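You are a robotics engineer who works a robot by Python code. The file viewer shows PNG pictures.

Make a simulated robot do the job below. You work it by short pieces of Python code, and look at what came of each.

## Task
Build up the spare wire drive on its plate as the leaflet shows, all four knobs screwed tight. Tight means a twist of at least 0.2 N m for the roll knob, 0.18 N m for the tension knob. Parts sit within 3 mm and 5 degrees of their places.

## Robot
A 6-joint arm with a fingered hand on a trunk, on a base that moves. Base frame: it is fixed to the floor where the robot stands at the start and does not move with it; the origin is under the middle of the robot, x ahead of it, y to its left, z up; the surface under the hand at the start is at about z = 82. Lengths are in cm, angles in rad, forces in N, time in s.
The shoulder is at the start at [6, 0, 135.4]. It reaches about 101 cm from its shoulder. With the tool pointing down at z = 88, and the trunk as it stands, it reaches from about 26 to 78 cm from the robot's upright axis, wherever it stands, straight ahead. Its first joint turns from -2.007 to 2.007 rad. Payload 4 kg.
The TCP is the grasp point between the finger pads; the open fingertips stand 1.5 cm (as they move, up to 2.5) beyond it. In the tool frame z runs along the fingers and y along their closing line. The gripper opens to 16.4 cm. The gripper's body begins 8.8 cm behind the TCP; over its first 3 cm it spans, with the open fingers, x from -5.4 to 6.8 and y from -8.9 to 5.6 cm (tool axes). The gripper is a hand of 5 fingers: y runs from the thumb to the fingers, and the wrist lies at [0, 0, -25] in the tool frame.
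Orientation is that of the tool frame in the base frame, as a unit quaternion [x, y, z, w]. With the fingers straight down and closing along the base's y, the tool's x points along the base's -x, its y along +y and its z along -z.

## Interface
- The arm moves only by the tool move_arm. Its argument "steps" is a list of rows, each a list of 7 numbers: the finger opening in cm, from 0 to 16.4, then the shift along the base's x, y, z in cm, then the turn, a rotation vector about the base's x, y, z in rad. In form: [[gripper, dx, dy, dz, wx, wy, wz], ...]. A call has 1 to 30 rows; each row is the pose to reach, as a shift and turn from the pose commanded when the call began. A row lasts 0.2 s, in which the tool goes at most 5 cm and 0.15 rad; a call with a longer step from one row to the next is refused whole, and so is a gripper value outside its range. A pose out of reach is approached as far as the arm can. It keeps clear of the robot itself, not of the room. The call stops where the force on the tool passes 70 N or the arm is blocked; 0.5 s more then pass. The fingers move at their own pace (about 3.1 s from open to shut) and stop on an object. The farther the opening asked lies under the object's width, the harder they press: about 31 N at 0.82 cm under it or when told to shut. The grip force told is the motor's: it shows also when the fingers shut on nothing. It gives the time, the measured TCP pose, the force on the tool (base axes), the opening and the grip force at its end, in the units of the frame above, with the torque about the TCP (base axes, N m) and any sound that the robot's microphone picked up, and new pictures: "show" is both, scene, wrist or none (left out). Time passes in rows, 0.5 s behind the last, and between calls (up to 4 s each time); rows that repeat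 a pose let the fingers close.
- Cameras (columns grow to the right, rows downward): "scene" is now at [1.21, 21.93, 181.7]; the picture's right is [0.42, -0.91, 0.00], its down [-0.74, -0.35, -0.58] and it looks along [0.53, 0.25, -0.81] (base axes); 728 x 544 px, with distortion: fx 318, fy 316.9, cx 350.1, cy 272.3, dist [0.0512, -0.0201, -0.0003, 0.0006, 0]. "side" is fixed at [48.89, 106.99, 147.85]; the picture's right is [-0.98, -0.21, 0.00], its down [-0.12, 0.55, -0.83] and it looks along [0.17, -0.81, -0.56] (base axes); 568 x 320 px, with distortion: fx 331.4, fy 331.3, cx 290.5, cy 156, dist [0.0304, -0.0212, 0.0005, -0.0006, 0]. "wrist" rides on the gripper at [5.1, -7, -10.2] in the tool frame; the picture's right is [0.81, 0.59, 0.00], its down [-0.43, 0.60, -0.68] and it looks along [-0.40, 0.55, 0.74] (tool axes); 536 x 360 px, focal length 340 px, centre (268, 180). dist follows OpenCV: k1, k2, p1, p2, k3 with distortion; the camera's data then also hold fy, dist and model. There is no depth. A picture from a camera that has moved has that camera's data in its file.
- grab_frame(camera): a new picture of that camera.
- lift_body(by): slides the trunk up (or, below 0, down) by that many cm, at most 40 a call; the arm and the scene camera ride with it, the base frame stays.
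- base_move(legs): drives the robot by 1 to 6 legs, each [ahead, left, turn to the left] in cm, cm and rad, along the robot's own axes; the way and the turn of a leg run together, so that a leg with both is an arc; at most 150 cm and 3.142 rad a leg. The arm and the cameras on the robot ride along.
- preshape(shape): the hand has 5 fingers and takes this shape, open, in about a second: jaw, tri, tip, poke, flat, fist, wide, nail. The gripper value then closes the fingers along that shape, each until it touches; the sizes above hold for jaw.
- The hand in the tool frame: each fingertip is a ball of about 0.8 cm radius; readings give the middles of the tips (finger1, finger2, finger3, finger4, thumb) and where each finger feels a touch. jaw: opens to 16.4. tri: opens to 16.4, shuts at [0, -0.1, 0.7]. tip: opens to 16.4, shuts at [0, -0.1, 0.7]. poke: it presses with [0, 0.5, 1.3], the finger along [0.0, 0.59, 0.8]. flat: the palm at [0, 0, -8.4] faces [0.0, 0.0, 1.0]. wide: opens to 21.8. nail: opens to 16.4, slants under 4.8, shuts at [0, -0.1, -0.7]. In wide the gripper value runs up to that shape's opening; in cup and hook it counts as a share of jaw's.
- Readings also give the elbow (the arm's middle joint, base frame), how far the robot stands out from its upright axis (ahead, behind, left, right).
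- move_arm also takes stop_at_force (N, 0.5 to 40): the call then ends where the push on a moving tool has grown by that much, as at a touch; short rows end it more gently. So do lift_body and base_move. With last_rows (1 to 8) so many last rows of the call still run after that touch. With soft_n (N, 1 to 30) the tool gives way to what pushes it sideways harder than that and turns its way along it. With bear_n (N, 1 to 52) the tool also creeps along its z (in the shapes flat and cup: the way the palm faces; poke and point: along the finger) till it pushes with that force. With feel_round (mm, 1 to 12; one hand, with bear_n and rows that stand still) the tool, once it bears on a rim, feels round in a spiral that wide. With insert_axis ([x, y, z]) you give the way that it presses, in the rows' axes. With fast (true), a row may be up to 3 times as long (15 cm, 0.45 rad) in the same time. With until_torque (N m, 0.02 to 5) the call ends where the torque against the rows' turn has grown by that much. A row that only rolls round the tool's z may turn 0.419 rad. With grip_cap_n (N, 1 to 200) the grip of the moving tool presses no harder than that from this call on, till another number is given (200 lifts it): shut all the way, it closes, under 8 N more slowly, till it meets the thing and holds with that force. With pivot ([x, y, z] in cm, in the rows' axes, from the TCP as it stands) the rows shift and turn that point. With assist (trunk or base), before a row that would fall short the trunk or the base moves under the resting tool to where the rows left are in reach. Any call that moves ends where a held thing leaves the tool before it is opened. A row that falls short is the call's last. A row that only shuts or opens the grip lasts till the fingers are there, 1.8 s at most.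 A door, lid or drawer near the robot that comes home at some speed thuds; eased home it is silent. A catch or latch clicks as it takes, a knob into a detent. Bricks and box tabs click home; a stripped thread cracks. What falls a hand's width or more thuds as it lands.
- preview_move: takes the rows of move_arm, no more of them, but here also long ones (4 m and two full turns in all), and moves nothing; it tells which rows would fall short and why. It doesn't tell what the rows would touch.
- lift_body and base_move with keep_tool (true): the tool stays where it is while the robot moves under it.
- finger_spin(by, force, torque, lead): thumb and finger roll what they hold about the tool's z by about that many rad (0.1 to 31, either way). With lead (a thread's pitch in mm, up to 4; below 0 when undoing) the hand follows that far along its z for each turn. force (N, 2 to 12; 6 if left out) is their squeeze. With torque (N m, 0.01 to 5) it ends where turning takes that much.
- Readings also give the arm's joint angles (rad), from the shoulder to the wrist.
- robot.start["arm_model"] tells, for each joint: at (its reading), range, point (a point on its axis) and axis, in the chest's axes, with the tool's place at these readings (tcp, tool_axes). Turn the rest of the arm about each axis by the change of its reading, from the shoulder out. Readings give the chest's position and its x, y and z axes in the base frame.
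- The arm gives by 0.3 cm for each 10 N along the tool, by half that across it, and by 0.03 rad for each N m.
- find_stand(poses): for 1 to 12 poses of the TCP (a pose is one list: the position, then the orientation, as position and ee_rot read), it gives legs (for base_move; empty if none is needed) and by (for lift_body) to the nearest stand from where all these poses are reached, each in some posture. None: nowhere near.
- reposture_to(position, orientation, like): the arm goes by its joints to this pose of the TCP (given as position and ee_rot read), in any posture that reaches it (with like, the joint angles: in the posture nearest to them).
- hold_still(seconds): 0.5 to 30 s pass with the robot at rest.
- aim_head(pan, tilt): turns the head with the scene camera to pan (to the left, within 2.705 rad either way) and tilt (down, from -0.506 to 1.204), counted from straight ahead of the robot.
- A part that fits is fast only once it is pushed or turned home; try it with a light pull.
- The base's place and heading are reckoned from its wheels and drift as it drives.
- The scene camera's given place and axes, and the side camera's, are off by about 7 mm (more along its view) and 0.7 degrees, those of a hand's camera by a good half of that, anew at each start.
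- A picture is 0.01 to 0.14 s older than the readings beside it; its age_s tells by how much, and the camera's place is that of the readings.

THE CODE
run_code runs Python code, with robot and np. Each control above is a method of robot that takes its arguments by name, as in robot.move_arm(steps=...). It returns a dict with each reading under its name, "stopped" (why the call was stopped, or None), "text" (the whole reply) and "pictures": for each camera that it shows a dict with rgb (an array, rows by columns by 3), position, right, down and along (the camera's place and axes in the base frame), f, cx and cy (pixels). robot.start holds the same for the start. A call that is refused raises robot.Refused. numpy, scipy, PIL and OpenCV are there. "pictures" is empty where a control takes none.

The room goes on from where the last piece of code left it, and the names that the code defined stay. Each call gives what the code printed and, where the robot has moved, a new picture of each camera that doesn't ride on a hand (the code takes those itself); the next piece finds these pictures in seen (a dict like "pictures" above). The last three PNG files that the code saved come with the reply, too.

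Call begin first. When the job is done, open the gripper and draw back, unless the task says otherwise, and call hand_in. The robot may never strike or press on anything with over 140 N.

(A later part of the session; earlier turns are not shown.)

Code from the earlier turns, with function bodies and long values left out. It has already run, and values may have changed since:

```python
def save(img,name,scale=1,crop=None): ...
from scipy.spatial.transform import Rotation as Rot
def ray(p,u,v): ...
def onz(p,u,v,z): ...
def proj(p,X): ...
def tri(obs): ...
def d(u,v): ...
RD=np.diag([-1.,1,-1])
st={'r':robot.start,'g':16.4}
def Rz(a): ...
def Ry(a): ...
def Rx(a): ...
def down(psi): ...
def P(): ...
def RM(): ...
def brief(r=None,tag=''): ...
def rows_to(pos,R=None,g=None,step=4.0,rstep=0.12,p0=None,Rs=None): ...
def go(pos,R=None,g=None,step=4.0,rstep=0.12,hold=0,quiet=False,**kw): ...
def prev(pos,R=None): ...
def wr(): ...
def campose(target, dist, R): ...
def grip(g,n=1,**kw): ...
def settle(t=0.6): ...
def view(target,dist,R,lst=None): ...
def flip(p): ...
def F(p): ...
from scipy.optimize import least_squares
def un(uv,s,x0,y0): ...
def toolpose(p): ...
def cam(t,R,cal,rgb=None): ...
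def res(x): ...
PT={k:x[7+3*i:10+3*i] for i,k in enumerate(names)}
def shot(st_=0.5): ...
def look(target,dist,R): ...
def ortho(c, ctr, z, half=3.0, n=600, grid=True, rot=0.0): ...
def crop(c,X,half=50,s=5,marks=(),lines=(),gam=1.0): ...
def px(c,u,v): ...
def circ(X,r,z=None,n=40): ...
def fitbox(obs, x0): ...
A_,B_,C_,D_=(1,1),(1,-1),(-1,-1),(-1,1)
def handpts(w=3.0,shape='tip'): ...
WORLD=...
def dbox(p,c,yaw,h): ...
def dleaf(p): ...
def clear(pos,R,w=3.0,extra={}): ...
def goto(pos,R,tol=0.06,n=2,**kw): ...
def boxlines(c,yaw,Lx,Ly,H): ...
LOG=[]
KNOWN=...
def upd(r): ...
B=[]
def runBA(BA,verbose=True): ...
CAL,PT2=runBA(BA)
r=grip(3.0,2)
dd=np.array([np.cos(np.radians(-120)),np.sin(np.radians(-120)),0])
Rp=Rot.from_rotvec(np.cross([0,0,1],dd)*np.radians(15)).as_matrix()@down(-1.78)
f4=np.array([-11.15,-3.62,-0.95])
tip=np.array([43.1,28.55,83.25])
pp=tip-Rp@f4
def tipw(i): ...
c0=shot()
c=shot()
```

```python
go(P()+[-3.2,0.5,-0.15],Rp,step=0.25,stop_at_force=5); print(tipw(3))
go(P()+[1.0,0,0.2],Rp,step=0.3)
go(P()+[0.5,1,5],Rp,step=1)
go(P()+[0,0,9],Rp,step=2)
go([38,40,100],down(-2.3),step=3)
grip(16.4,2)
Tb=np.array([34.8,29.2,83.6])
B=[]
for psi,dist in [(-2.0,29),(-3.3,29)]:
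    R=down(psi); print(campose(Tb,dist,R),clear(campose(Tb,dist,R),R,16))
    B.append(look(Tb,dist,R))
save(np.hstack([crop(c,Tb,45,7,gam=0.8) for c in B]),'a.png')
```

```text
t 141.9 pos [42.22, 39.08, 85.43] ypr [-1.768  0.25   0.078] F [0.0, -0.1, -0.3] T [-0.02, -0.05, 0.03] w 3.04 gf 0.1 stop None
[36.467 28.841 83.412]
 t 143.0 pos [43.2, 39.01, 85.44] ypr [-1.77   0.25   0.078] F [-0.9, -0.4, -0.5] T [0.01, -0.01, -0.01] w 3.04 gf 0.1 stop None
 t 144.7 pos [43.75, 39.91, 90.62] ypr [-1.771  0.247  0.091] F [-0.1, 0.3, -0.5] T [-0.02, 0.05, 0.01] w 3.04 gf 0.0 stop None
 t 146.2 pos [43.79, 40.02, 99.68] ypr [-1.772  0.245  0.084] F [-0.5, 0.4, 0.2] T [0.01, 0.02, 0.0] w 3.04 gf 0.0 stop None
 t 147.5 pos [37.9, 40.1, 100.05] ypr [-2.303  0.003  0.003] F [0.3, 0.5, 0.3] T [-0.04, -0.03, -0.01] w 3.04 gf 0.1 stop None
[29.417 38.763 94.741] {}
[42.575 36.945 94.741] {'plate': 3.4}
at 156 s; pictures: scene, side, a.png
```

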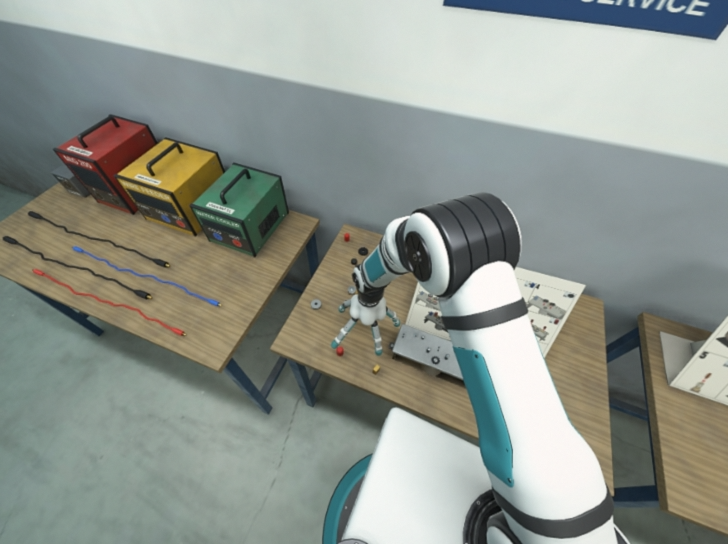

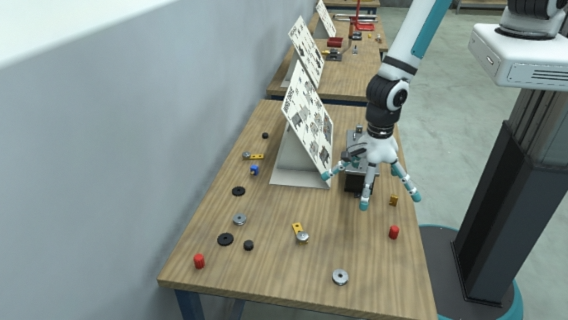

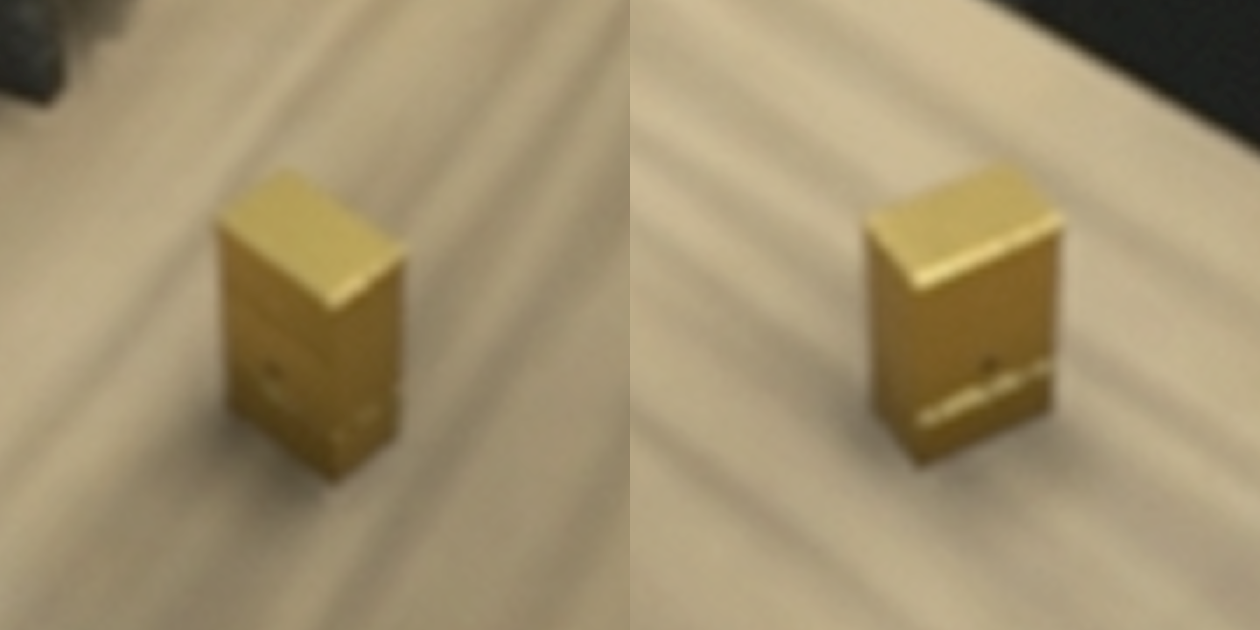

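```python
ob=[]
for i,l in enumerate([[(215,217,A_,1),(286,166,B_,1),(410,253,C_,1),(335,309,D_,1),(228,405,A_,0),(335,485,D_,0),(401,432,C_,0)],
 [(862,220,B_,1),(1001,160,C_,1),(1066,218,D_,1),(918,287,A_,1),(872,405,B_,0),(920,466,A_,0),(1054,408,D_,0)]]):
    for u,v,s_,h in l: ob.append(px(B[i],u-630*i,v)+(s_+(h,),))
bb=fitbox(ob,[35,29,82,-0.2,2,1.2,3.3]); print(bb)
Rg=down(bb[3]-np.pi); pg=np.r_[bb[:2],85.5]-Rg@np.array([0,-0.15,0])
print(pg,clear(pg,Rg,3.0,{'red2':((35.2,42.2,85.2),1.2)})); print(prev(pg,Rg))
go(pg+[0,0,12],Rg,step=2); grip(3.0,2)
cs=[shot()]
go(pg+[0,0,6],Rg,step=1); cs.append(shot())
goto(pg+[0,0,2.6],Rg,step=0.6); cs.append(shot())
save(np.hstack([crop(c,bb[:3]+[0,0,2],80,3.3,lines=boxlines(bb[:3],*bb[3:])) for c in cs]),'a.png')
```

```text
rms px 0.5879625588377292
[34.719 29.386 82.047 -0.264  1.943  1.207  3.273]
[34.68  29.241 85.5  ] {'plate': 1.8}
every row is in reach
fingertips at the last pose, as now bent (base frame): [[46.4, 30.0, 86.4], [37.8, 21.0, 84.7], [27.6, 23.8, 84.7], [24.7, 35.9, 86.5], [37.0, 38.2, 84.7]]
 t 157.2 pos [34.48, 29.5, 97.33] ypr [ 2.877 -0.    -0.002] F [0.4, -0.6, -0.3] T [0.01, -0.04, 0.0] w 16.39 gf 0.0 stop None
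 t 162.8 pos [34.87, 29.17, 91.45] ypr [ 2.877 -0.002 -0.002] F [0.0, 0.3, -0.2] T [0.01, 0.04, 0.01] w 2.93 gf 0.2 stop None
 t 166.2 pos [34.69, 29.15, 88.02] ypr [2.877 0.    0.002] F [0.6, -0.5, 0.6] T [0.0, 0.01, 0.02] w 2.93 gf 0.2 stop None
at 167 s; pictures: scene, side, a.png
```

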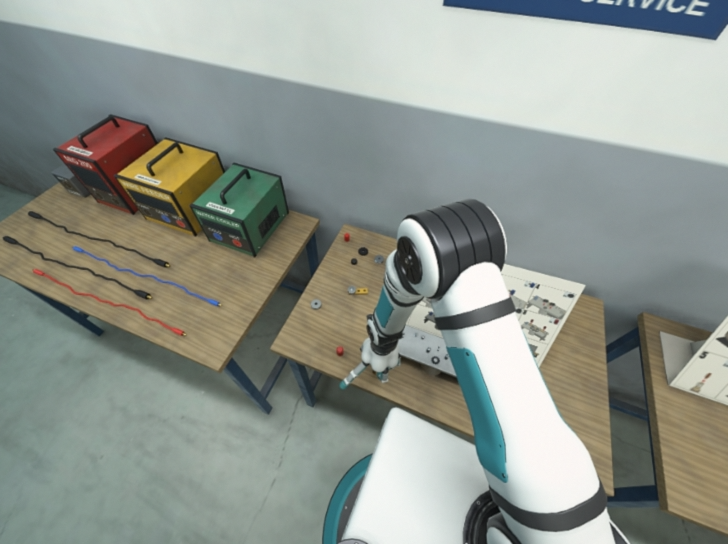

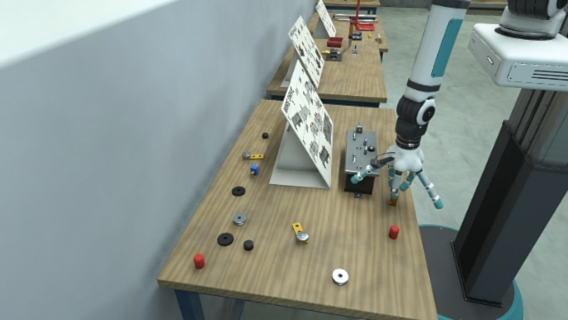

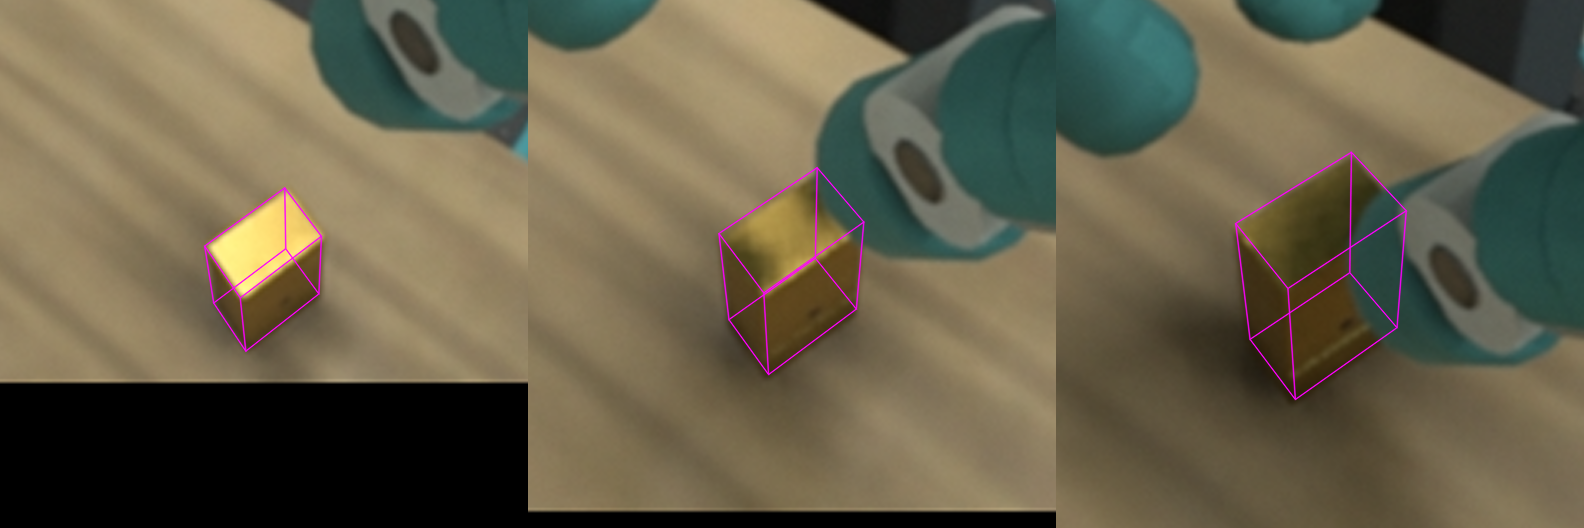

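```python
goto(pg,Rg,step=0.4,stop_at_force=4); cs=[shot()]
grip(2.0,2); cs.append(shot()); print(st['r']['fingertips'])
r=grip(0,6,grip_cap_n=5); brief(); print(r['fingertips']); cs.append(shot())
save(np.hstack([crop(c,bb[:3]+[0,0,2.5],80,3.3,lines=boxlines(bb[:3],*bb[3:])) for c in cs]),'a.png')
```

```text
t 169.8 pos [34.68, 29.27, 85.3] ypr [ 2.881 -0.004  0.001] F [0.8, 0.0, 0.2] T [-0.05, 0.0, -0.01] w 2.93 gf 0.0 stop None
   >> touch: [-, [0.6, 0.55, 0.3], [-0.51, 0.58, 0.29], -, [-0.02, -0.68, 0.3]]
   >> touch: [-, [0.74, 0.45, 0.44], [-0.69, 0.55, 0.4], -, [-0.03, -0.78, 0.44]]
[[8.97, -2.88, 0.48], [0.68, 1.16, 0.4], [-0.66, 1.11, 0.36], [-10.01, -3.28, -0.05], [0.03, -1.3, 0.41]]
   >> touch: [-, [0.84, 0.49, 0.43], [-0.9, 0.46, 0.46], -, [0.02, -0.78, 0.53]]
 t 173.7 pos [34.83, 29.27, 85.37] ypr [ 2.881 -0.004  0.001] F [0.5, -0.3, 3.2] T [0.01, 0.0, -0.01] w 1.83 gf 4.9 stop None
[[9.15, -3.0, 0.36], [0.83, 1.09, 0.49], [-0.94, 1.13, 0.53], [-9.14, -2.96, 0.47], [-0.06, -1.47, 0.5]]
   >> touch: [-, [0.83, 0.54, 0.5], [-0.9, 0.53, 0.55], -, [0.06, -0.78, 0.49]]
at 174 s; pictures: scene, side, a.png
```

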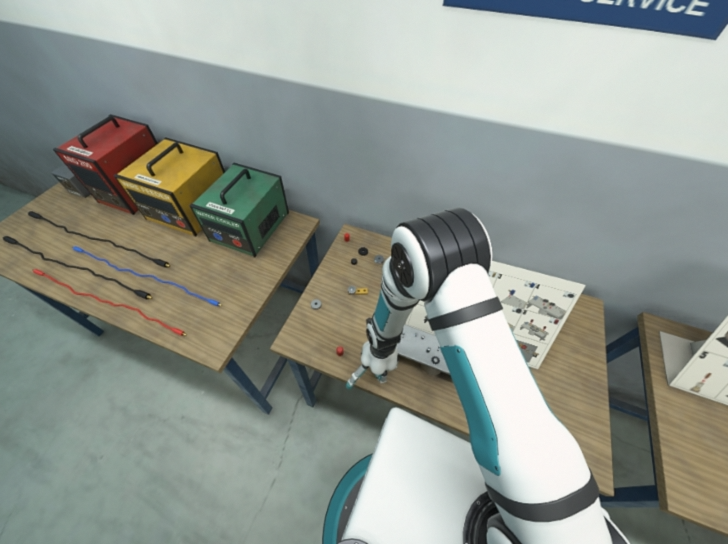

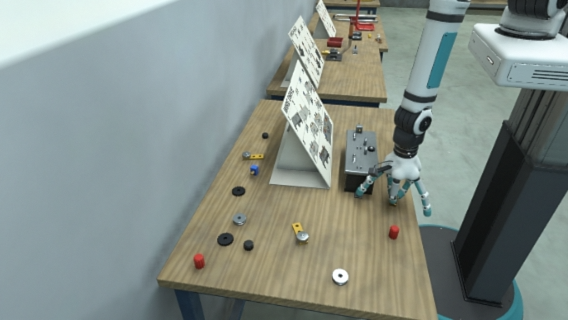

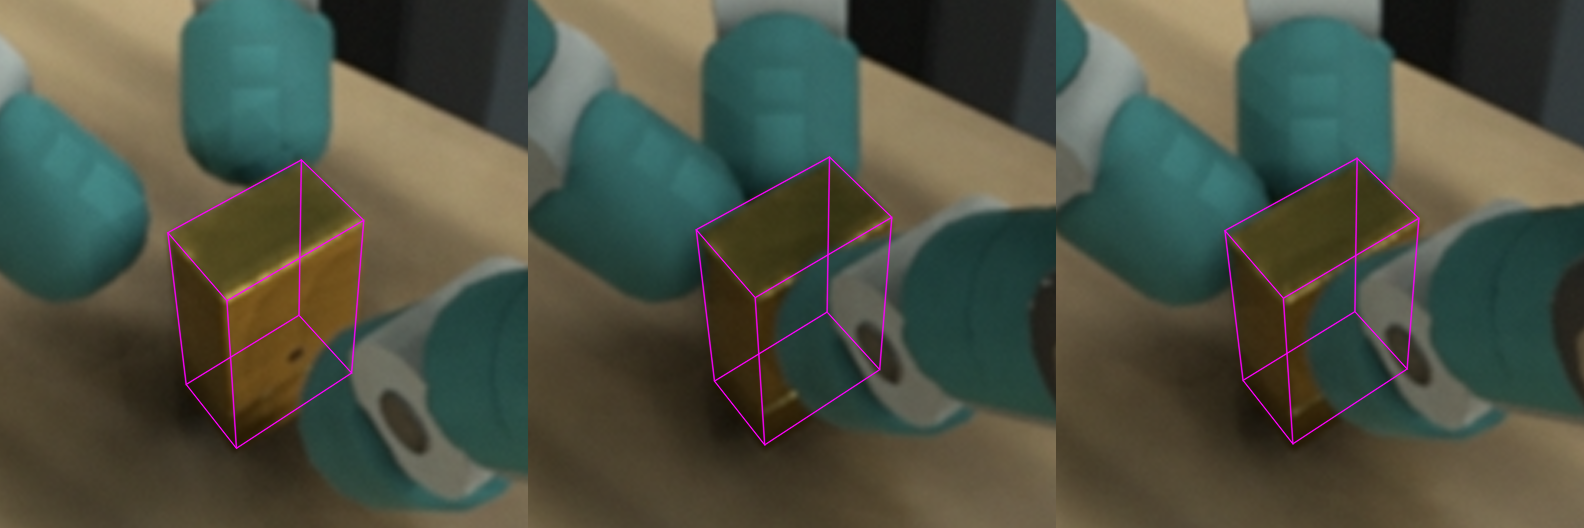

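```python
def upd(r):
    LOG.append(r)
    if 'position' in r: st['r']=r
    ex=[l for l in r['text'].split('\n') if l.split(':')[0] not in KNOWN|{'touch'}]
    if ex: print('   >>',' | '.join(ex))
    return r
def hand(): r=st['r']; print('   tips',r['fingertips'],'touch',r.get('touch'),'w',r['width'],'gf',r['gripper_force'],'meanF',r.get('mean force'))
Gt=dict(c=cs[-1]['R'].T@(bb[:3]-cs[-1]['tcp']),R=cs[-1]['R'].T@Rz(bb[3])); print(Gt)
go(P()+[0,0,0.1],None,g=0,hold=4,grip_cap_n=15); hand()
go(P()+[0,0,2.4],Rg,step=0.6); hand()
go(P()+[0,0,10],Rg,step=2); hand()
def heldlines(c,G,Lx,Ly,H):
    return [(l@G['R'].T+G['c'])@c['R'].T+c['tcp'] for l in boxlines(np.zeros(3),0,Lx,Ly,H)]
c=shot(); hand()
save(np.hstack([crop(c,c['tcp']-[0,0,1],60,6,gam=0.7),crop(c,c['tcp']-[0,0,1],60,6,gam=0.7,lines=heldlines(c,Gt,1.95,1.2,3.28))]),'a.png')
save(robot.grab_frame(camera='side')['pictures']['side'],'b.png',8,(350,90,460,190))
```

```text
{'c': array([-0.098, -0.066,  3.377]), 'R': array([[ 1.   ,  0.004, -0.004],
       [ 0.004, -1.   ,  0.001],
       [-0.004, -0.001, -1.   ]])}
 t 175.4 pos [34.66, 29.32, 85.56] ypr [ 2.881 -0.004  0.001] F [-0.4, 0.6, -0.2] T [-0.02, -0.02, -0.02] w 1.9 gf 15.0 stop None
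   tips [[8.88, -2.89, 0.51], [0.85, 1.11, 0.37], [-0.81, 1.12, 0.34], [-8.83, -2.85, 0.51], [0.04, -1.31, 0.44]] touch [None, [0.7, 0.54, 0.36], [-0.85, 0.55, 0.41], None, [-0.03, -0.8, 0.39]] w 1.9 gf 15.0 meanF [0.18, 0.47, -0.32]
 t 176.8 pos [34.82, 29.37, 87.77] ypr [ 2.873  0.003 -0.004] F [0.6, 0.9, -0.5] T [0.0, 0.0, 0.01] w 1.9 gf 15.6 stop None
   tips [[8.88, -2.89, 0.51], [0.85, 1.11, 0.37], [-0.81, 1.12, 0.34], [-8.83, -2.85, 0.51], [0.04, -1.31, 0.44]] touch [None, [0.65, 0.51, 0.38], [-0.74, 0.47, 0.38], None, [0.0, -0.76, 0.36]] w 1.9 gf 15.6 meanF None
 t 178.3 pos [34.51, 29.34, 97.96] ypr [2.881 0.005 0.007] F [-0.2, 0.9, -0.9] T [0.01, 0.02, 0.01] w 1.85 gf 14.9 stop None
   tips [[8.88, -2.89, 0.51], [0.79, 1.08, 0.54], [-0.81, 1.12, 0.34], [-8.83, -2.85, 0.51], [0.04, -1.31, 0.44]] touch [None, [0.65, 0.48, 0.55], [-0.84, 0.53, 0.4], None, [0.0, -0.8, 0.44]] w 1.85 gf 14.9 meanF None
   tips [[8.88, -2.89, 0.51], [0.79, 1.08, 0.54], [-0.81, 1.12, 0.34], [-8.83, -2.85, 0.51], [0.04, -1.31, 0.44]] touch [None, [0.71, 0.56, 0.51], [-0.86, 0.47, 0.36], None, [-0.01, -0.85, 0.39]] w 1.85 gf 15.4 meanF [-0.4, 0.04, -0.57]
at 179 s; pictures: scene, side, a.png, b.png
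```

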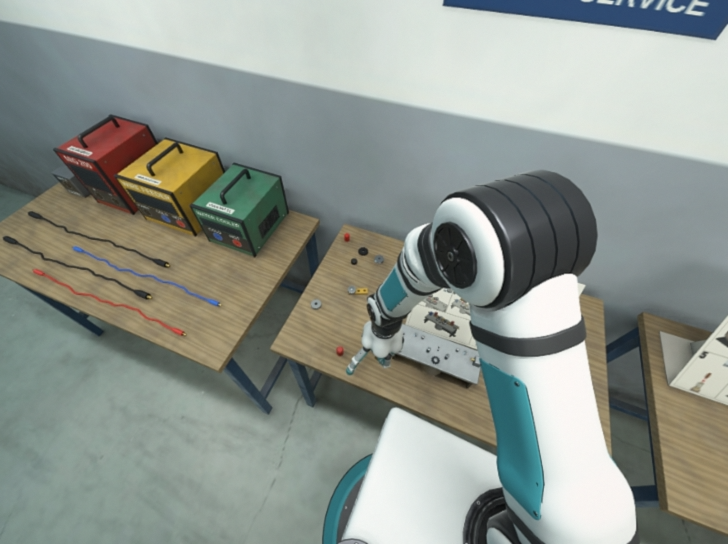

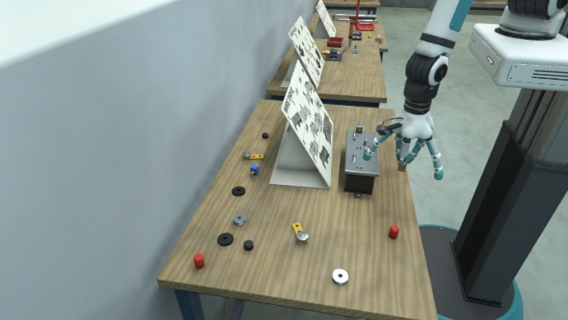

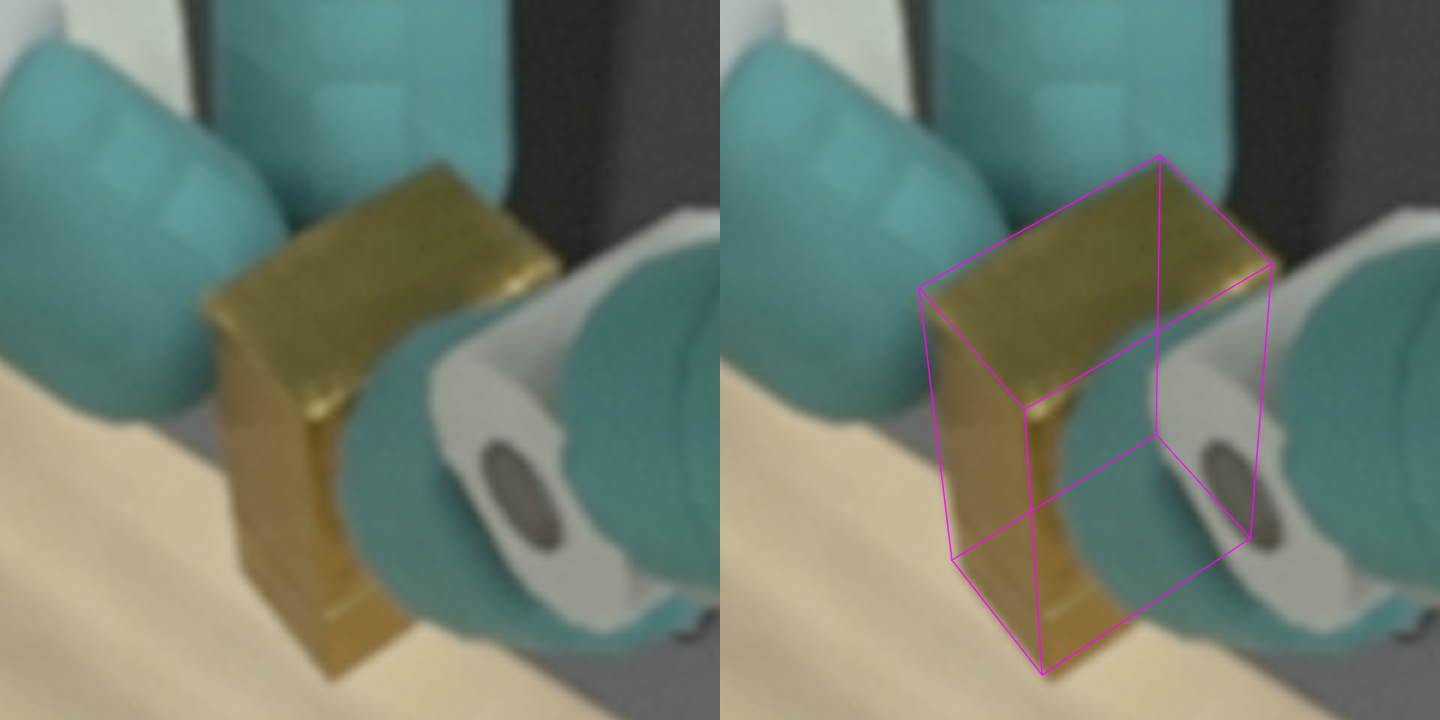

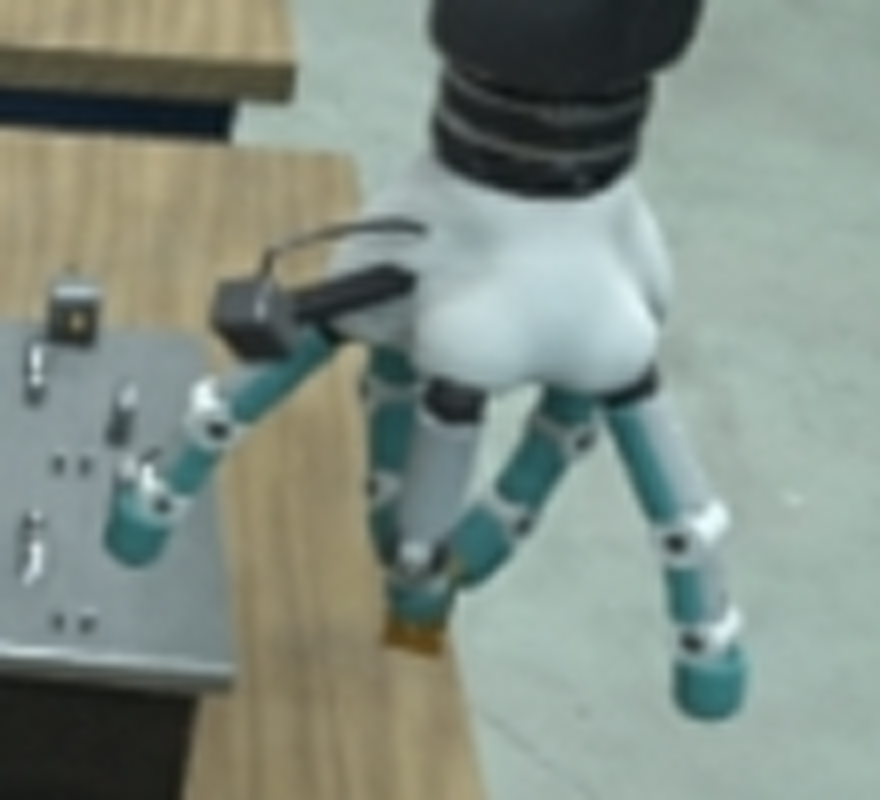

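```python
def fitheld(c,G,obs,dims,free=(0,1,5),w=None):
    # refine pose of held box in tool frame ; free idx: 0-2 shift, 3-5 turn (tool axes, about TCP)
    def mk(x):
        d=np.zeros(6); d[list(free)]=x; Q=Rot.from_rotvec(d[3:]).as_matrix()
        return dict(c=Q@G['c']+d[:3],R=Q@G['R'])
    def f(x):
        g=mk(x); return np.concatenate([proj(c,(g['R']@np.array(s)+g['c'])@c['R'].T+c['tcp'])-px(c,u,v)[1:] for u,v,s in obs])
    so=least_squares(f,np.zeros(len(free))); print('held fit',so.x,'rms',np.sqrt(np.mean(so.fun**2))); return mk(so.x)
hx,hy,H=0.98,0.6,3.28
obs=[(203,300,(hx,-hy,H)),(442,160,(-hx,-hy,H)),(562,267,(-hx,hy,H)),(311,421,(hx,hy,H)),(240,568,(hx,-hy,0)),(333,684,(hx,hy,0))]
fitheld(c,Gt,obs,None,free=(0,1,3,4,5))
Gt=fitheld(c,Gt,obs,None); print(Gt)
PY=0.0475; ZP=90.47
def tool_for(G,cW,RW):
    R=RW@G['R'].T; return np.array(cW)-R@G['c'],R
dm=(PT['d1']+PT['d2'])/2
pt_,Rt=tool_for(Gt,[dm[0],dm[1],ZP],Rz(PY)); print(pt_,Rot.from_matrix(Rt@RD.T).as_euler('ZYX'))
go([36,27,101],None,step=2)
go(pt_+[0,0,7],Rt,step=2)
cs=[shot()]
goto(pt_+[0,0,2.0],Rt,step=0.6); cs.append(shot())
save(np.hstack([crop(c,dm+[0,0,1],60,6,gam=0.7,lines=heldlines(c,Gt,1.95,1.2,3.28),marks=list(PT.values())) for c in cs]),'a.png')
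```

```text
held fit [ 0.014 -0.084  0.001 -0.012 -0.017] rms 0.22119085826161491
held fit [ 0.003 -0.084 -0.023] rms 0.35582379935758945
{'c': array([-0.097, -0.148,  3.377]), 'R': array([[ 1.   , -0.019, -0.004],
       [-0.019, -1.   ,  0.001],
       [-0.004, -0.001, -1.   ]])}
[46.242 14.466 93.847] [-3.113 -0.004  0.001]
 t 179.8 pos [36.12, 26.92, 100.98] ypr [2.883 0.003 0.008] F [0.6, -0.4, 0.1] T [0.01, -0.01, -0.01] w 1.82 gf 14.8 stop None
 t 182.2 pos [46.2, 14.63, 100.97] ypr [-3.118 -0.002 -0.002] F [-0.5, 0.0, -0.6] T [0.02, 0.02, -0.02] w 1.82 gf 14.6 stop None
 t 186.4 pos [46.15, 14.3, 96.01] ypr [-3.112 -0.004  0.01 ] F [-0.3, -0.5, 0.8] T [0.0, 0.01, 0.02] w 1.83 gf 15.2 stop None
at 187 s; pictures: scene, side, a.png
```

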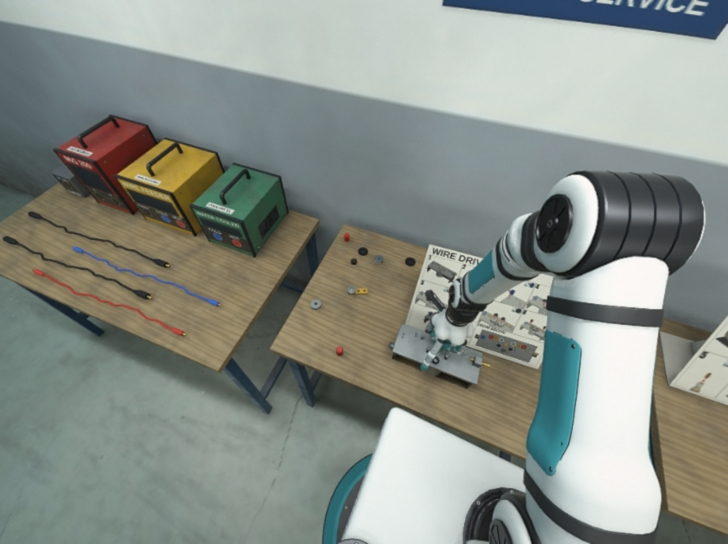

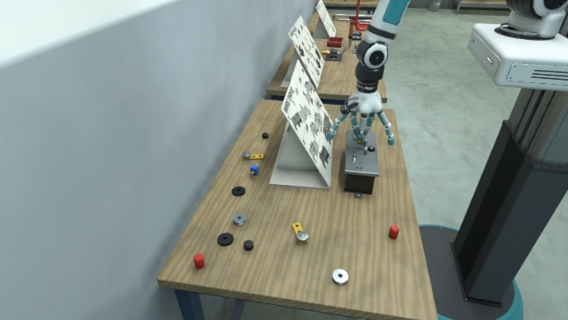

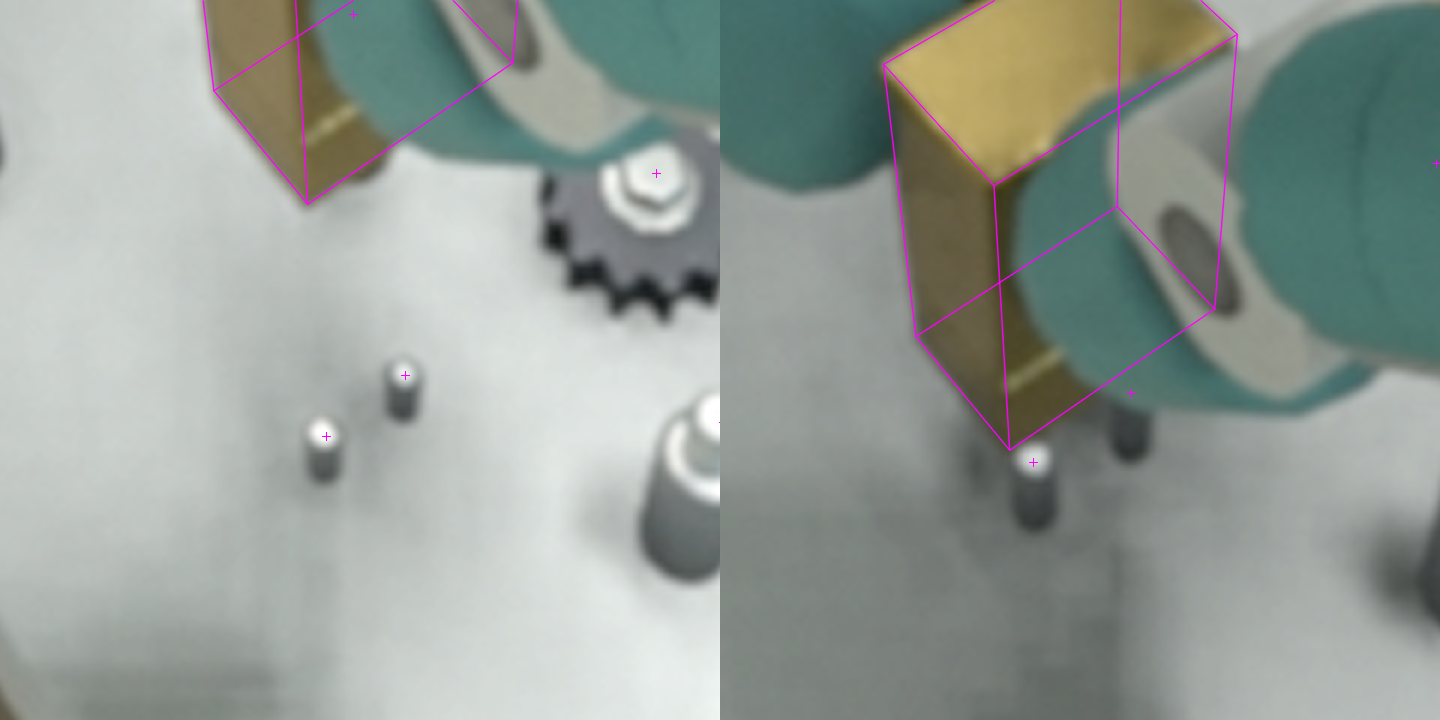

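```python
tg=pt_+[0,0,2.0]
for r in LOG[-5:]: print(r['time_s'],np.array(r['position'])-tg,r['joint angles'],r['chest position'])
print(cs[-1]['tcp']-tg)
def mv(d,w=(0,0,0),n=1,hold=1,**kw):
    rows=[[float(st['g'])]+[float(a)*(i+1)/n for a in list(d)+list(w)] for i in range(n)]
    return upd(robot.move_arm(steps=rows+[rows[-1]]*hold,**kw))
for d in [(0,0,0),(0,0.05,0),(0,0.05,0),(0,0.05,0),(0,0.05,0),(0.05,0,0),(0.05,0,0),(0,0,-0.1),(0,0,-0.1),(0,0,0)]:
    r=mv(d); c=shot(0); print(d,P()-tg,c['tcp']-tg,Rot.from_matrix(c['R']@Rt.T).as_rotvec()*1000)
```

```text
182.7 [-0.042  0.164  5.123] [-0.342, 0.62, 0.0, 2.135, 0.012, 0.386, 1.878] [0.25, 0.16, 135.44]
185.0 [-0.012 -0.086 -0.207] [-0.34, 0.761, 0.0, 2.084, 0.01, 0.3, 1.871] [0.26, 0.17, 135.45]
185.7 [-0.002  0.164 -0.137] [-0.342, 0.757, 0.0, 2.084, 0.01, 0.305, 1.874] [0.27, 0.17, 135.44]
186.4 [-0.092 -0.166  0.163] [-0.344, 0.752, 0.0, 2.089, -0.021, 0.305, 1.904] [0.27, 0.17, 135.44]
186.9 [-0.092 -0.166  0.163] [-0.344, 0.752, 0.0, 2.089, -0.021, 0.305, 1.906] [0.27, 0.17, 135.44]
[ 0.009 -0.178  0.129]
(0, 0, 0) [-0.082 -0.166  0.163] [ 0.019 -0.178  0.129] [-8.231  0.785  0.338]
(0, 0.05, 0) [-0.082 -0.166  0.163] [ 0.019 -0.178  0.129] [-8.231  0.785  0.338]
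(0, 0.05, 0) [-0.022 -0.066  0.173] [ 0.015 -0.089  0.189] [-8.31   0.702  0.554]
(0, 0.05, 0) [-0.122 -0.036  0.093] [-0.035 -0.011  0.106] [-8.404  1.27   1.181]
(0, 0.05, 0) [0.028 0.014 0.263] [0.043 0.085 0.242] [-7.985  0.501 -0.21 ]
(0.05, 0, 0) [0.088 0.124 0.103] [0.152 0.117 0.163] [-7.831  0.956  1.415]
(0.05, 0, 0) [0.188 0.114 0.283] [0.17  0.149 0.317] [-7.65   0.933  0.767]
(0, 0, -0.1) [0.128 0.044 0.163] [0.142 0.049 0.109] [-8.148  0.926 -0.15 ]
(0, 0, -0.1) [ 0.298  0.044 -0.067] [ 0.265  0.017 -0.056] [-8.154  0.8    0.542]
(0, 0, 0) [ 0.298  0.044 -0.067] [ 0.26   0.017 -0.057] [-8.171  0.703  0.565]
at 193 s; pictures: scene, side
```

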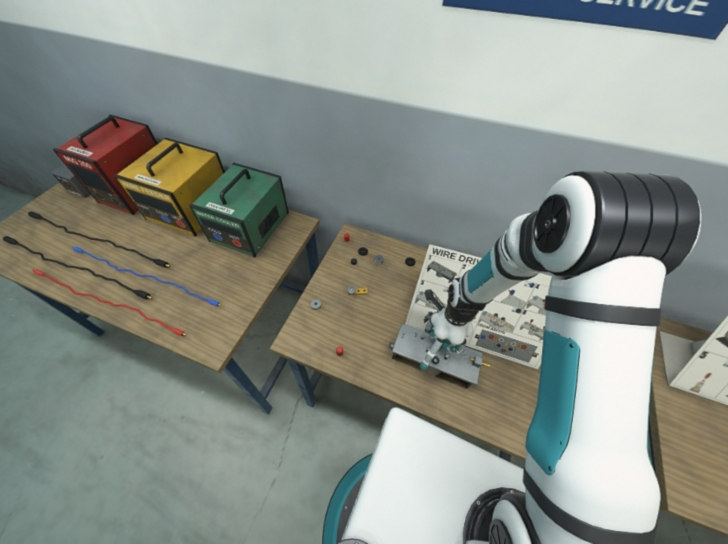

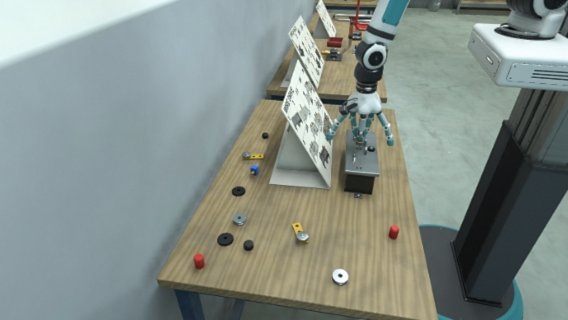

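```python
def meas():
    p=wr(); return toolpose(p)
def creep(pos,R,n=4,first=1.0,rot=True,**kw):
    # go to pos in n legs along z, correcting sideways with a falling gain (running mean of noisy readings)
    pos=np.array(pos,float); t,Rm=meas(); z0=t[2]; zs=np.linspace(z0,pos[2],n+1)
    for k in range(n):
        g=first if k==0 else 1/(k+1.0) if first==1.0 else first
        e=np.r_[pos[:2],zs[k]]-t
        d=g*e+[0,0,zs[k+1]-zs[k]]
        w=Rot.from_matrix(R@Rm.T).as_rotvec()*(g*0.7 if rot else 0)
        r=mv(d,w,n=int(max(1,np.ceil(np.linalg.norm(d)/0.6))),hold=0,**kw)
        t,Rm=meas()
        if r['stopped']: print('STOP',r['stopped']); break
    print('creep end err',t-pos,'rot mrad',Rot.from_matrix(Rm@R.T).as_rotvec()*1000,'F',r['force']); return r
mv((-0.15,-0.04,0))
creep(pt_+[0,0,1.1],Rt,n=4,first=0.25)
cs=[shot()]
r=mv((0,0,-1.3),n=13,hold=0,stop_at_force=3); brief(); print(P()-pt_); hand()
cs.append(shot()); hand()
save(np.hstack([crop(c,dm+[0,0,1],60,6,gam=0.7,lines=boxlines(np.r_[dm[:2],ZP],PY,1.95,1.2,3.28)[:1],marks=list(PT.values())) for c in cs]),'a.png')
```

```text
creep end err [-0.1    0.057  0.086] rot mrad [ 3.649 -3.261  0.588] F [-0.3, 0.3, 0.2]
   >> stopped in row 13: the force on the tool changed by as much as was asked; the commanded pose now lies on the row's line, as far along as the tool got
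 t 199.7 pos [46.19, 14.47, 93.98] ypr [-3.112  0.    -0.002] F [-0.4, -0.7, -0.1] T [0.0, -0.01, -0.02] w 1.78 gf 14.9 stop stopped in row 13: the force on the tool changed by as much as was asked; the commanded pose now lies on the row's line, as far along as the tool got
[-0.052  0.004  0.133]
   tips [[8.88, -2.89, 0.51], [0.71, 1.01, 0.41], [-0.79, 0.97, 0.52], [-8.83, -2.85, 0.51], [0.04, -1.31, 0.44]] touch [None, [0.68, 0.56, 0.55], [-0.81, 0.43, 0.47], None, [0.0, -0.83, 0.4]] w 1.78 gf 14.9 meanF None
   tips [[8.88, -2.89, 0.51], [0.71, 1.01, 0.41], [-0.79, 0.97, 0.52], [-8.83, -2.85, 0.51], [0.04, -1.31, 0.44]] touch [None, [0.68, 0.54, 0.53], [-0.77, 0.41, 0.49], None, [-0.05, -0.83, 0.37]] w 1.78 gf 14.8 meanF [0.04, 0.05, 0.06]
at 200 s; pictures: scene, side, a.png
```

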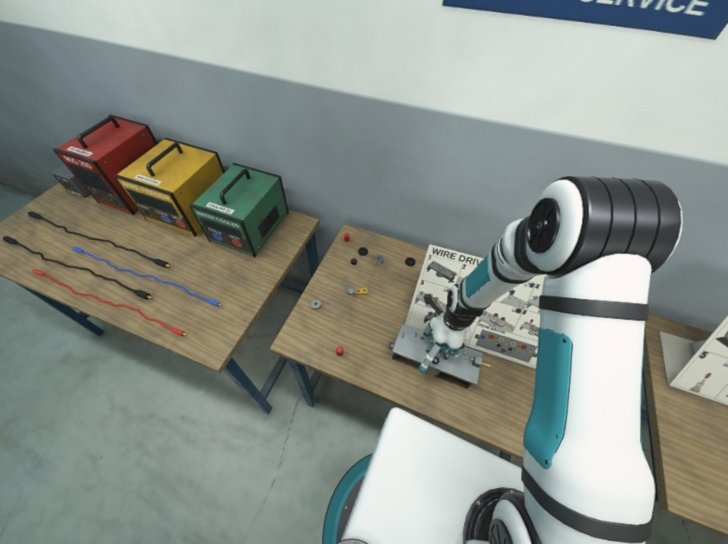

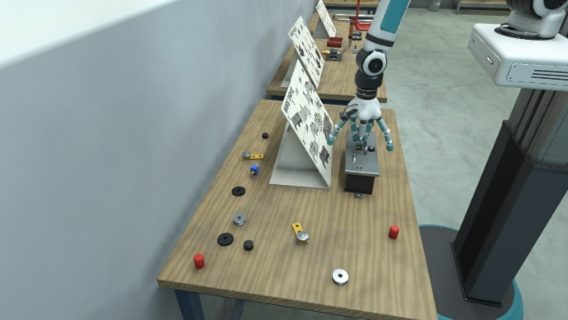

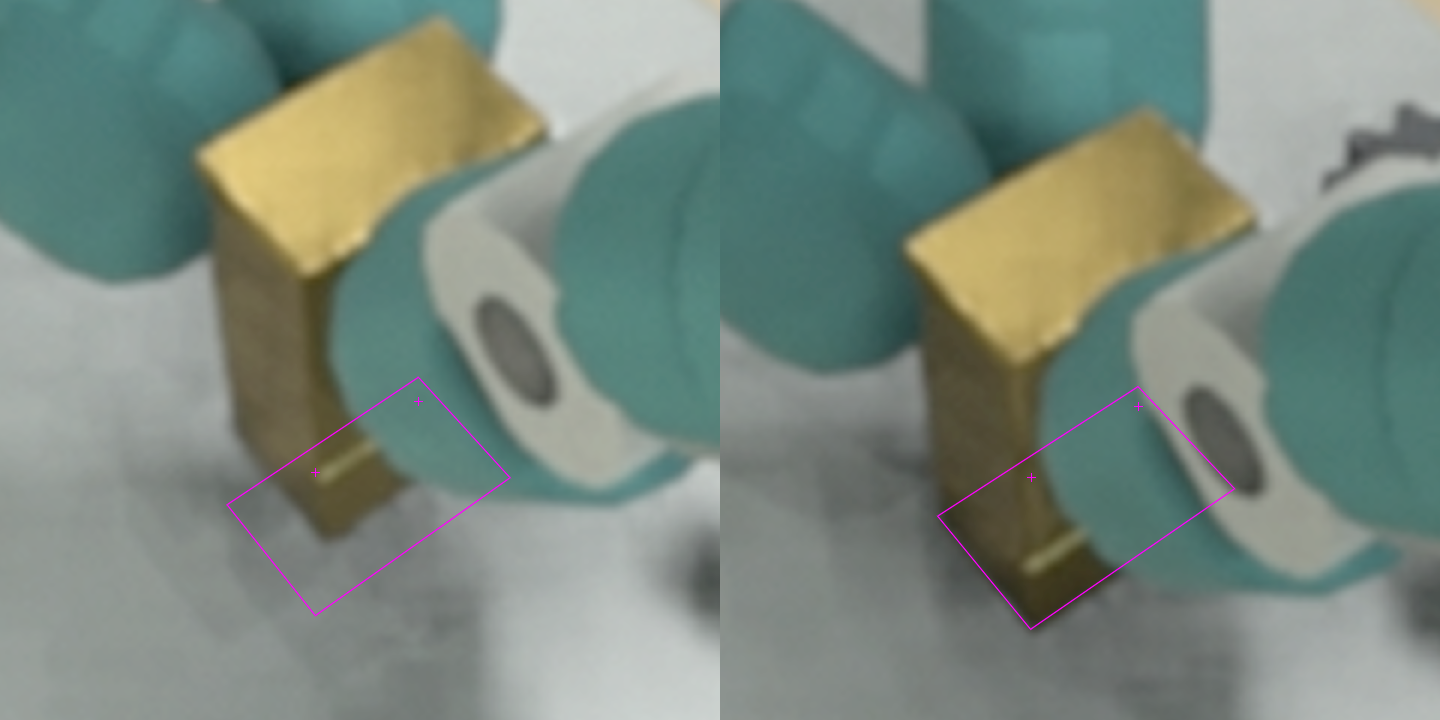

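```python
r=mv((0,0,0),n=1,hold=9,bear_n=10); brief(); hand(); print(P()-pt_)
c1=shot(); hand()
r=mv((0,0,0.3),n=3,hold=3); brief(); hand(); print(P()-pt_)
r=mv((0,0,0.15),n=2,hold=3); brief(); hand(); print(P()-pt_)
c2=shot()
save(np.hstack([crop(c,dm+[0,0,1],60,6,gam=0.7,lines=boxlines(np.r_[dm[:2],ZP],PY,1.95,1.2,3.28)[:2],marks=list(PT.values())) for c in (c1,c2)]),'a.png')
```

```text
>> heard: snap
 t 202.4 pos [46.12, 14.36, 93.72] ypr [-3.112  0.    -0.002] F [-1.5, 0.3, 10.0] T [0.01, -0.01, 0.01] w 1.8 gf 14.9 stop None
   tips [[8.88, -2.89, 0.51], [0.71, 1.01, 0.41], [-0.8, 1.03, 0.38], [-8.83, -2.85, 0.51], [0.04, -1.31, 0.44]] touch [None, [0.69, 0.49, 0.57], [-0.76, 0.58, 0.38], None, [-0.05, -0.83, 0.37]] w 1.8 gf 14.9 meanF [-1.38, 0.51, 9.4]
[-0.122 -0.106 -0.127]
   tips [[8.88, -2.89, 0.51], [0.73, 1.01, 0.42], [-0.8, 1.03, 0.38], [-8.83, -2.85, 0.51], [0.04, -1.31, 0.44]] touch [None, [0.72, 0.57, 0.36], [-0.75, 0.53, 0.43], None, [-0.01, -0.76, 0.43]] w 1.86 gf 15.1 meanF [-1.97, 0.65, 10.06]
 t 204.2 pos [46.11, 14.46, 93.84] ypr [-3.112  0.    -0.002] F [0.8, 0.5, -0.7] T [0.0, -0.02, -0.02] w 1.87 gf 15.0 stop None
   tips [[8.88, -2.89, 0.51], [0.85, 1.06, 0.34], [-0.81, 1.05, 0.5], [-8.83, -2.85, 0.51], [0.04, -1.31, 0.44]] touch [None, [0.65, 0.56, 0.42], [-0.75, 0.53, 0.41], None, [0.01, -0.78, 0.44]] w 1.87 gf 15.0 meanF [1.13, 0.78, 0.69]
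[-0.132 -0.006 -0.007]
 t 205.7 pos [46.11, 14.44, 93.87] ypr [-3.114  0.    -0.002] F [0.4, 3.2, -1.8] T [0.04, 0.01, -0.05] w 1.88 gf 15.3 stop None
   tips [[8.88, -2.89, 0.51], [0.85, 1.06, 0.34], [-0.81, 1.05, 0.5], [-8.83, -2.85, 0.51], [0.04, -1.31, 0.44]] touch [None, [0.77, 0.43, 0.53], [-0.84, 0.51, 0.54], None, [-0.03, -0.84, 0.42]] w 1.88 gf 15.3 meanF [0.6, 2.26, -2.2]
[-0.132 -0.026  0.023]
at 206 s; pictures: scene, side, a.png
```

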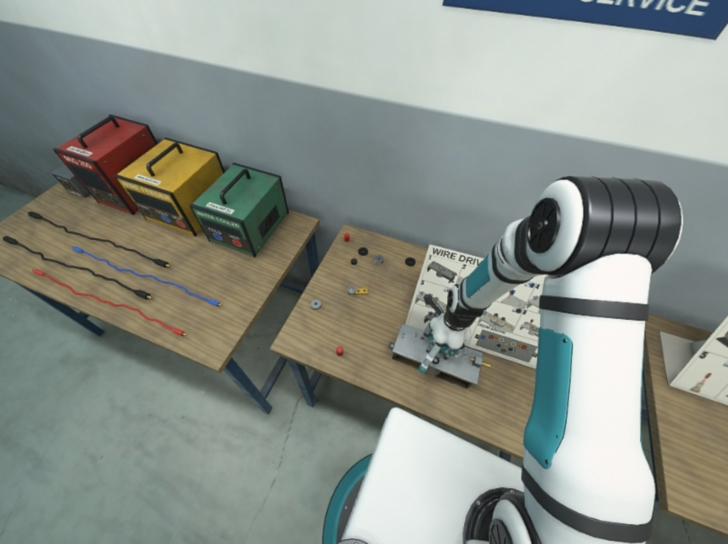

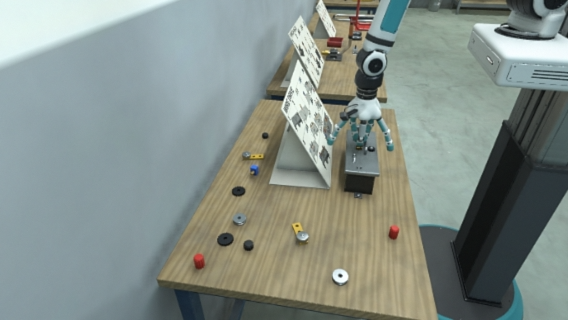

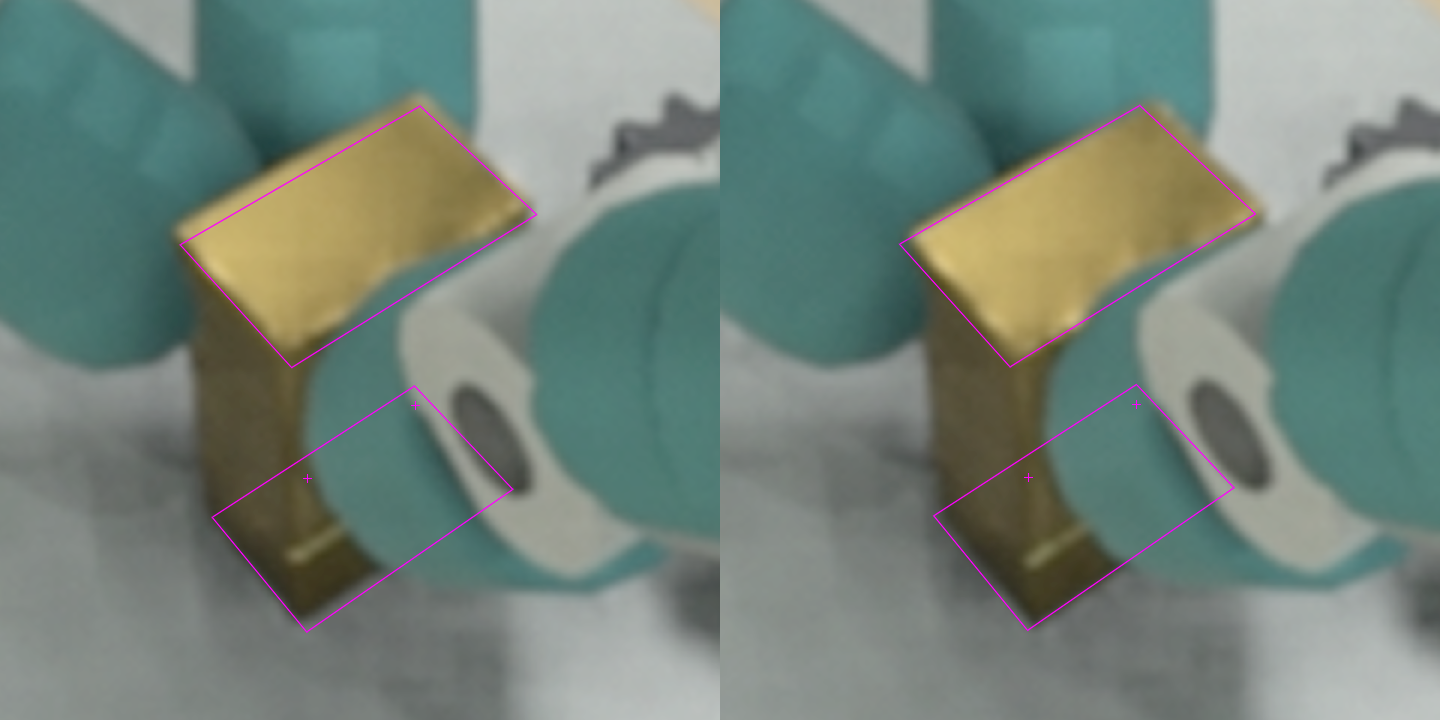

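```python
mv((0,0,-0.1))
r=grip(2.3,2); brief(); hand()
mv((0,0,2.5),n=6,hold=0,stop_at_force=5); brief(); hand()
go(P()+[-2,0,8],None,step=2)
grip(16.4,2)
go([38,14,102],down(-0.94),step=3)
c=shot(); save(crop(c,dm,100,4,lines=boxlines(np.r_[dm[:2],ZP],PY,1.95,1.2,3.28)[:2]),'a.png')
r=upd(robot.aim_head(pan=0.5,tilt=1.2)); save(r['pictures']['scene'],'b.png',2)
```

```text
t 207.6 pos [46.22, 14.41, 93.83] ypr [-3.112  0.    -0.002] F [-0.6, 0.3, -0.2] T [0.01, -0.01, -0.02] w 2.29 gf 0.0 stop None
   tips [[9.08, -2.83, 0.44], [0.88, 1.19, 0.51], [-0.92, 1.23, 0.47], [-9.05, -3.01, 0.39], [0.07, -1.61, 0.4]] touch [None, None, None, None, [-0.01, -0.8, 0.39]] w 2.29 gf 0.0 meanF [-0.27, 1.1, 0.69]
 t 209.3 pos [46.18, 14.51, 96.38] ypr [-3.112  0.    -0.002] F [-0.3, 0.3, -1.1] T [0.0, 0.02, 0.0] w 2.3 gf 0.0 stop None
   tips [[11.33, -3.66, -1.18], [1.16, 1.56, 0.7], [-1.09, 1.58, 0.59], [-11.28, -3.77, -1.18], [0.05, -1.83, 0.58]] touch None w 2.3 gf 0.0 meanF None
 t 210.8 pos [44.18, 14.5, 104.42] ypr [-3.112  0.    -0.002] F [-0.2, -0.5, 0.7] T [-0.02, 0.02, -0.05] w 2.28 gf 0.0 stop None
 t 217.7 pos [38.09, 14.0, 101.95] ypr [-0.943 -0.006  0.001] F [-1.3, 0.2, 1.2] T [0.0, 0.01, -0.01] w 16.39 gf 0.0 stop None
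at 219 s; pictures: scene, side, a.png, b.png
```

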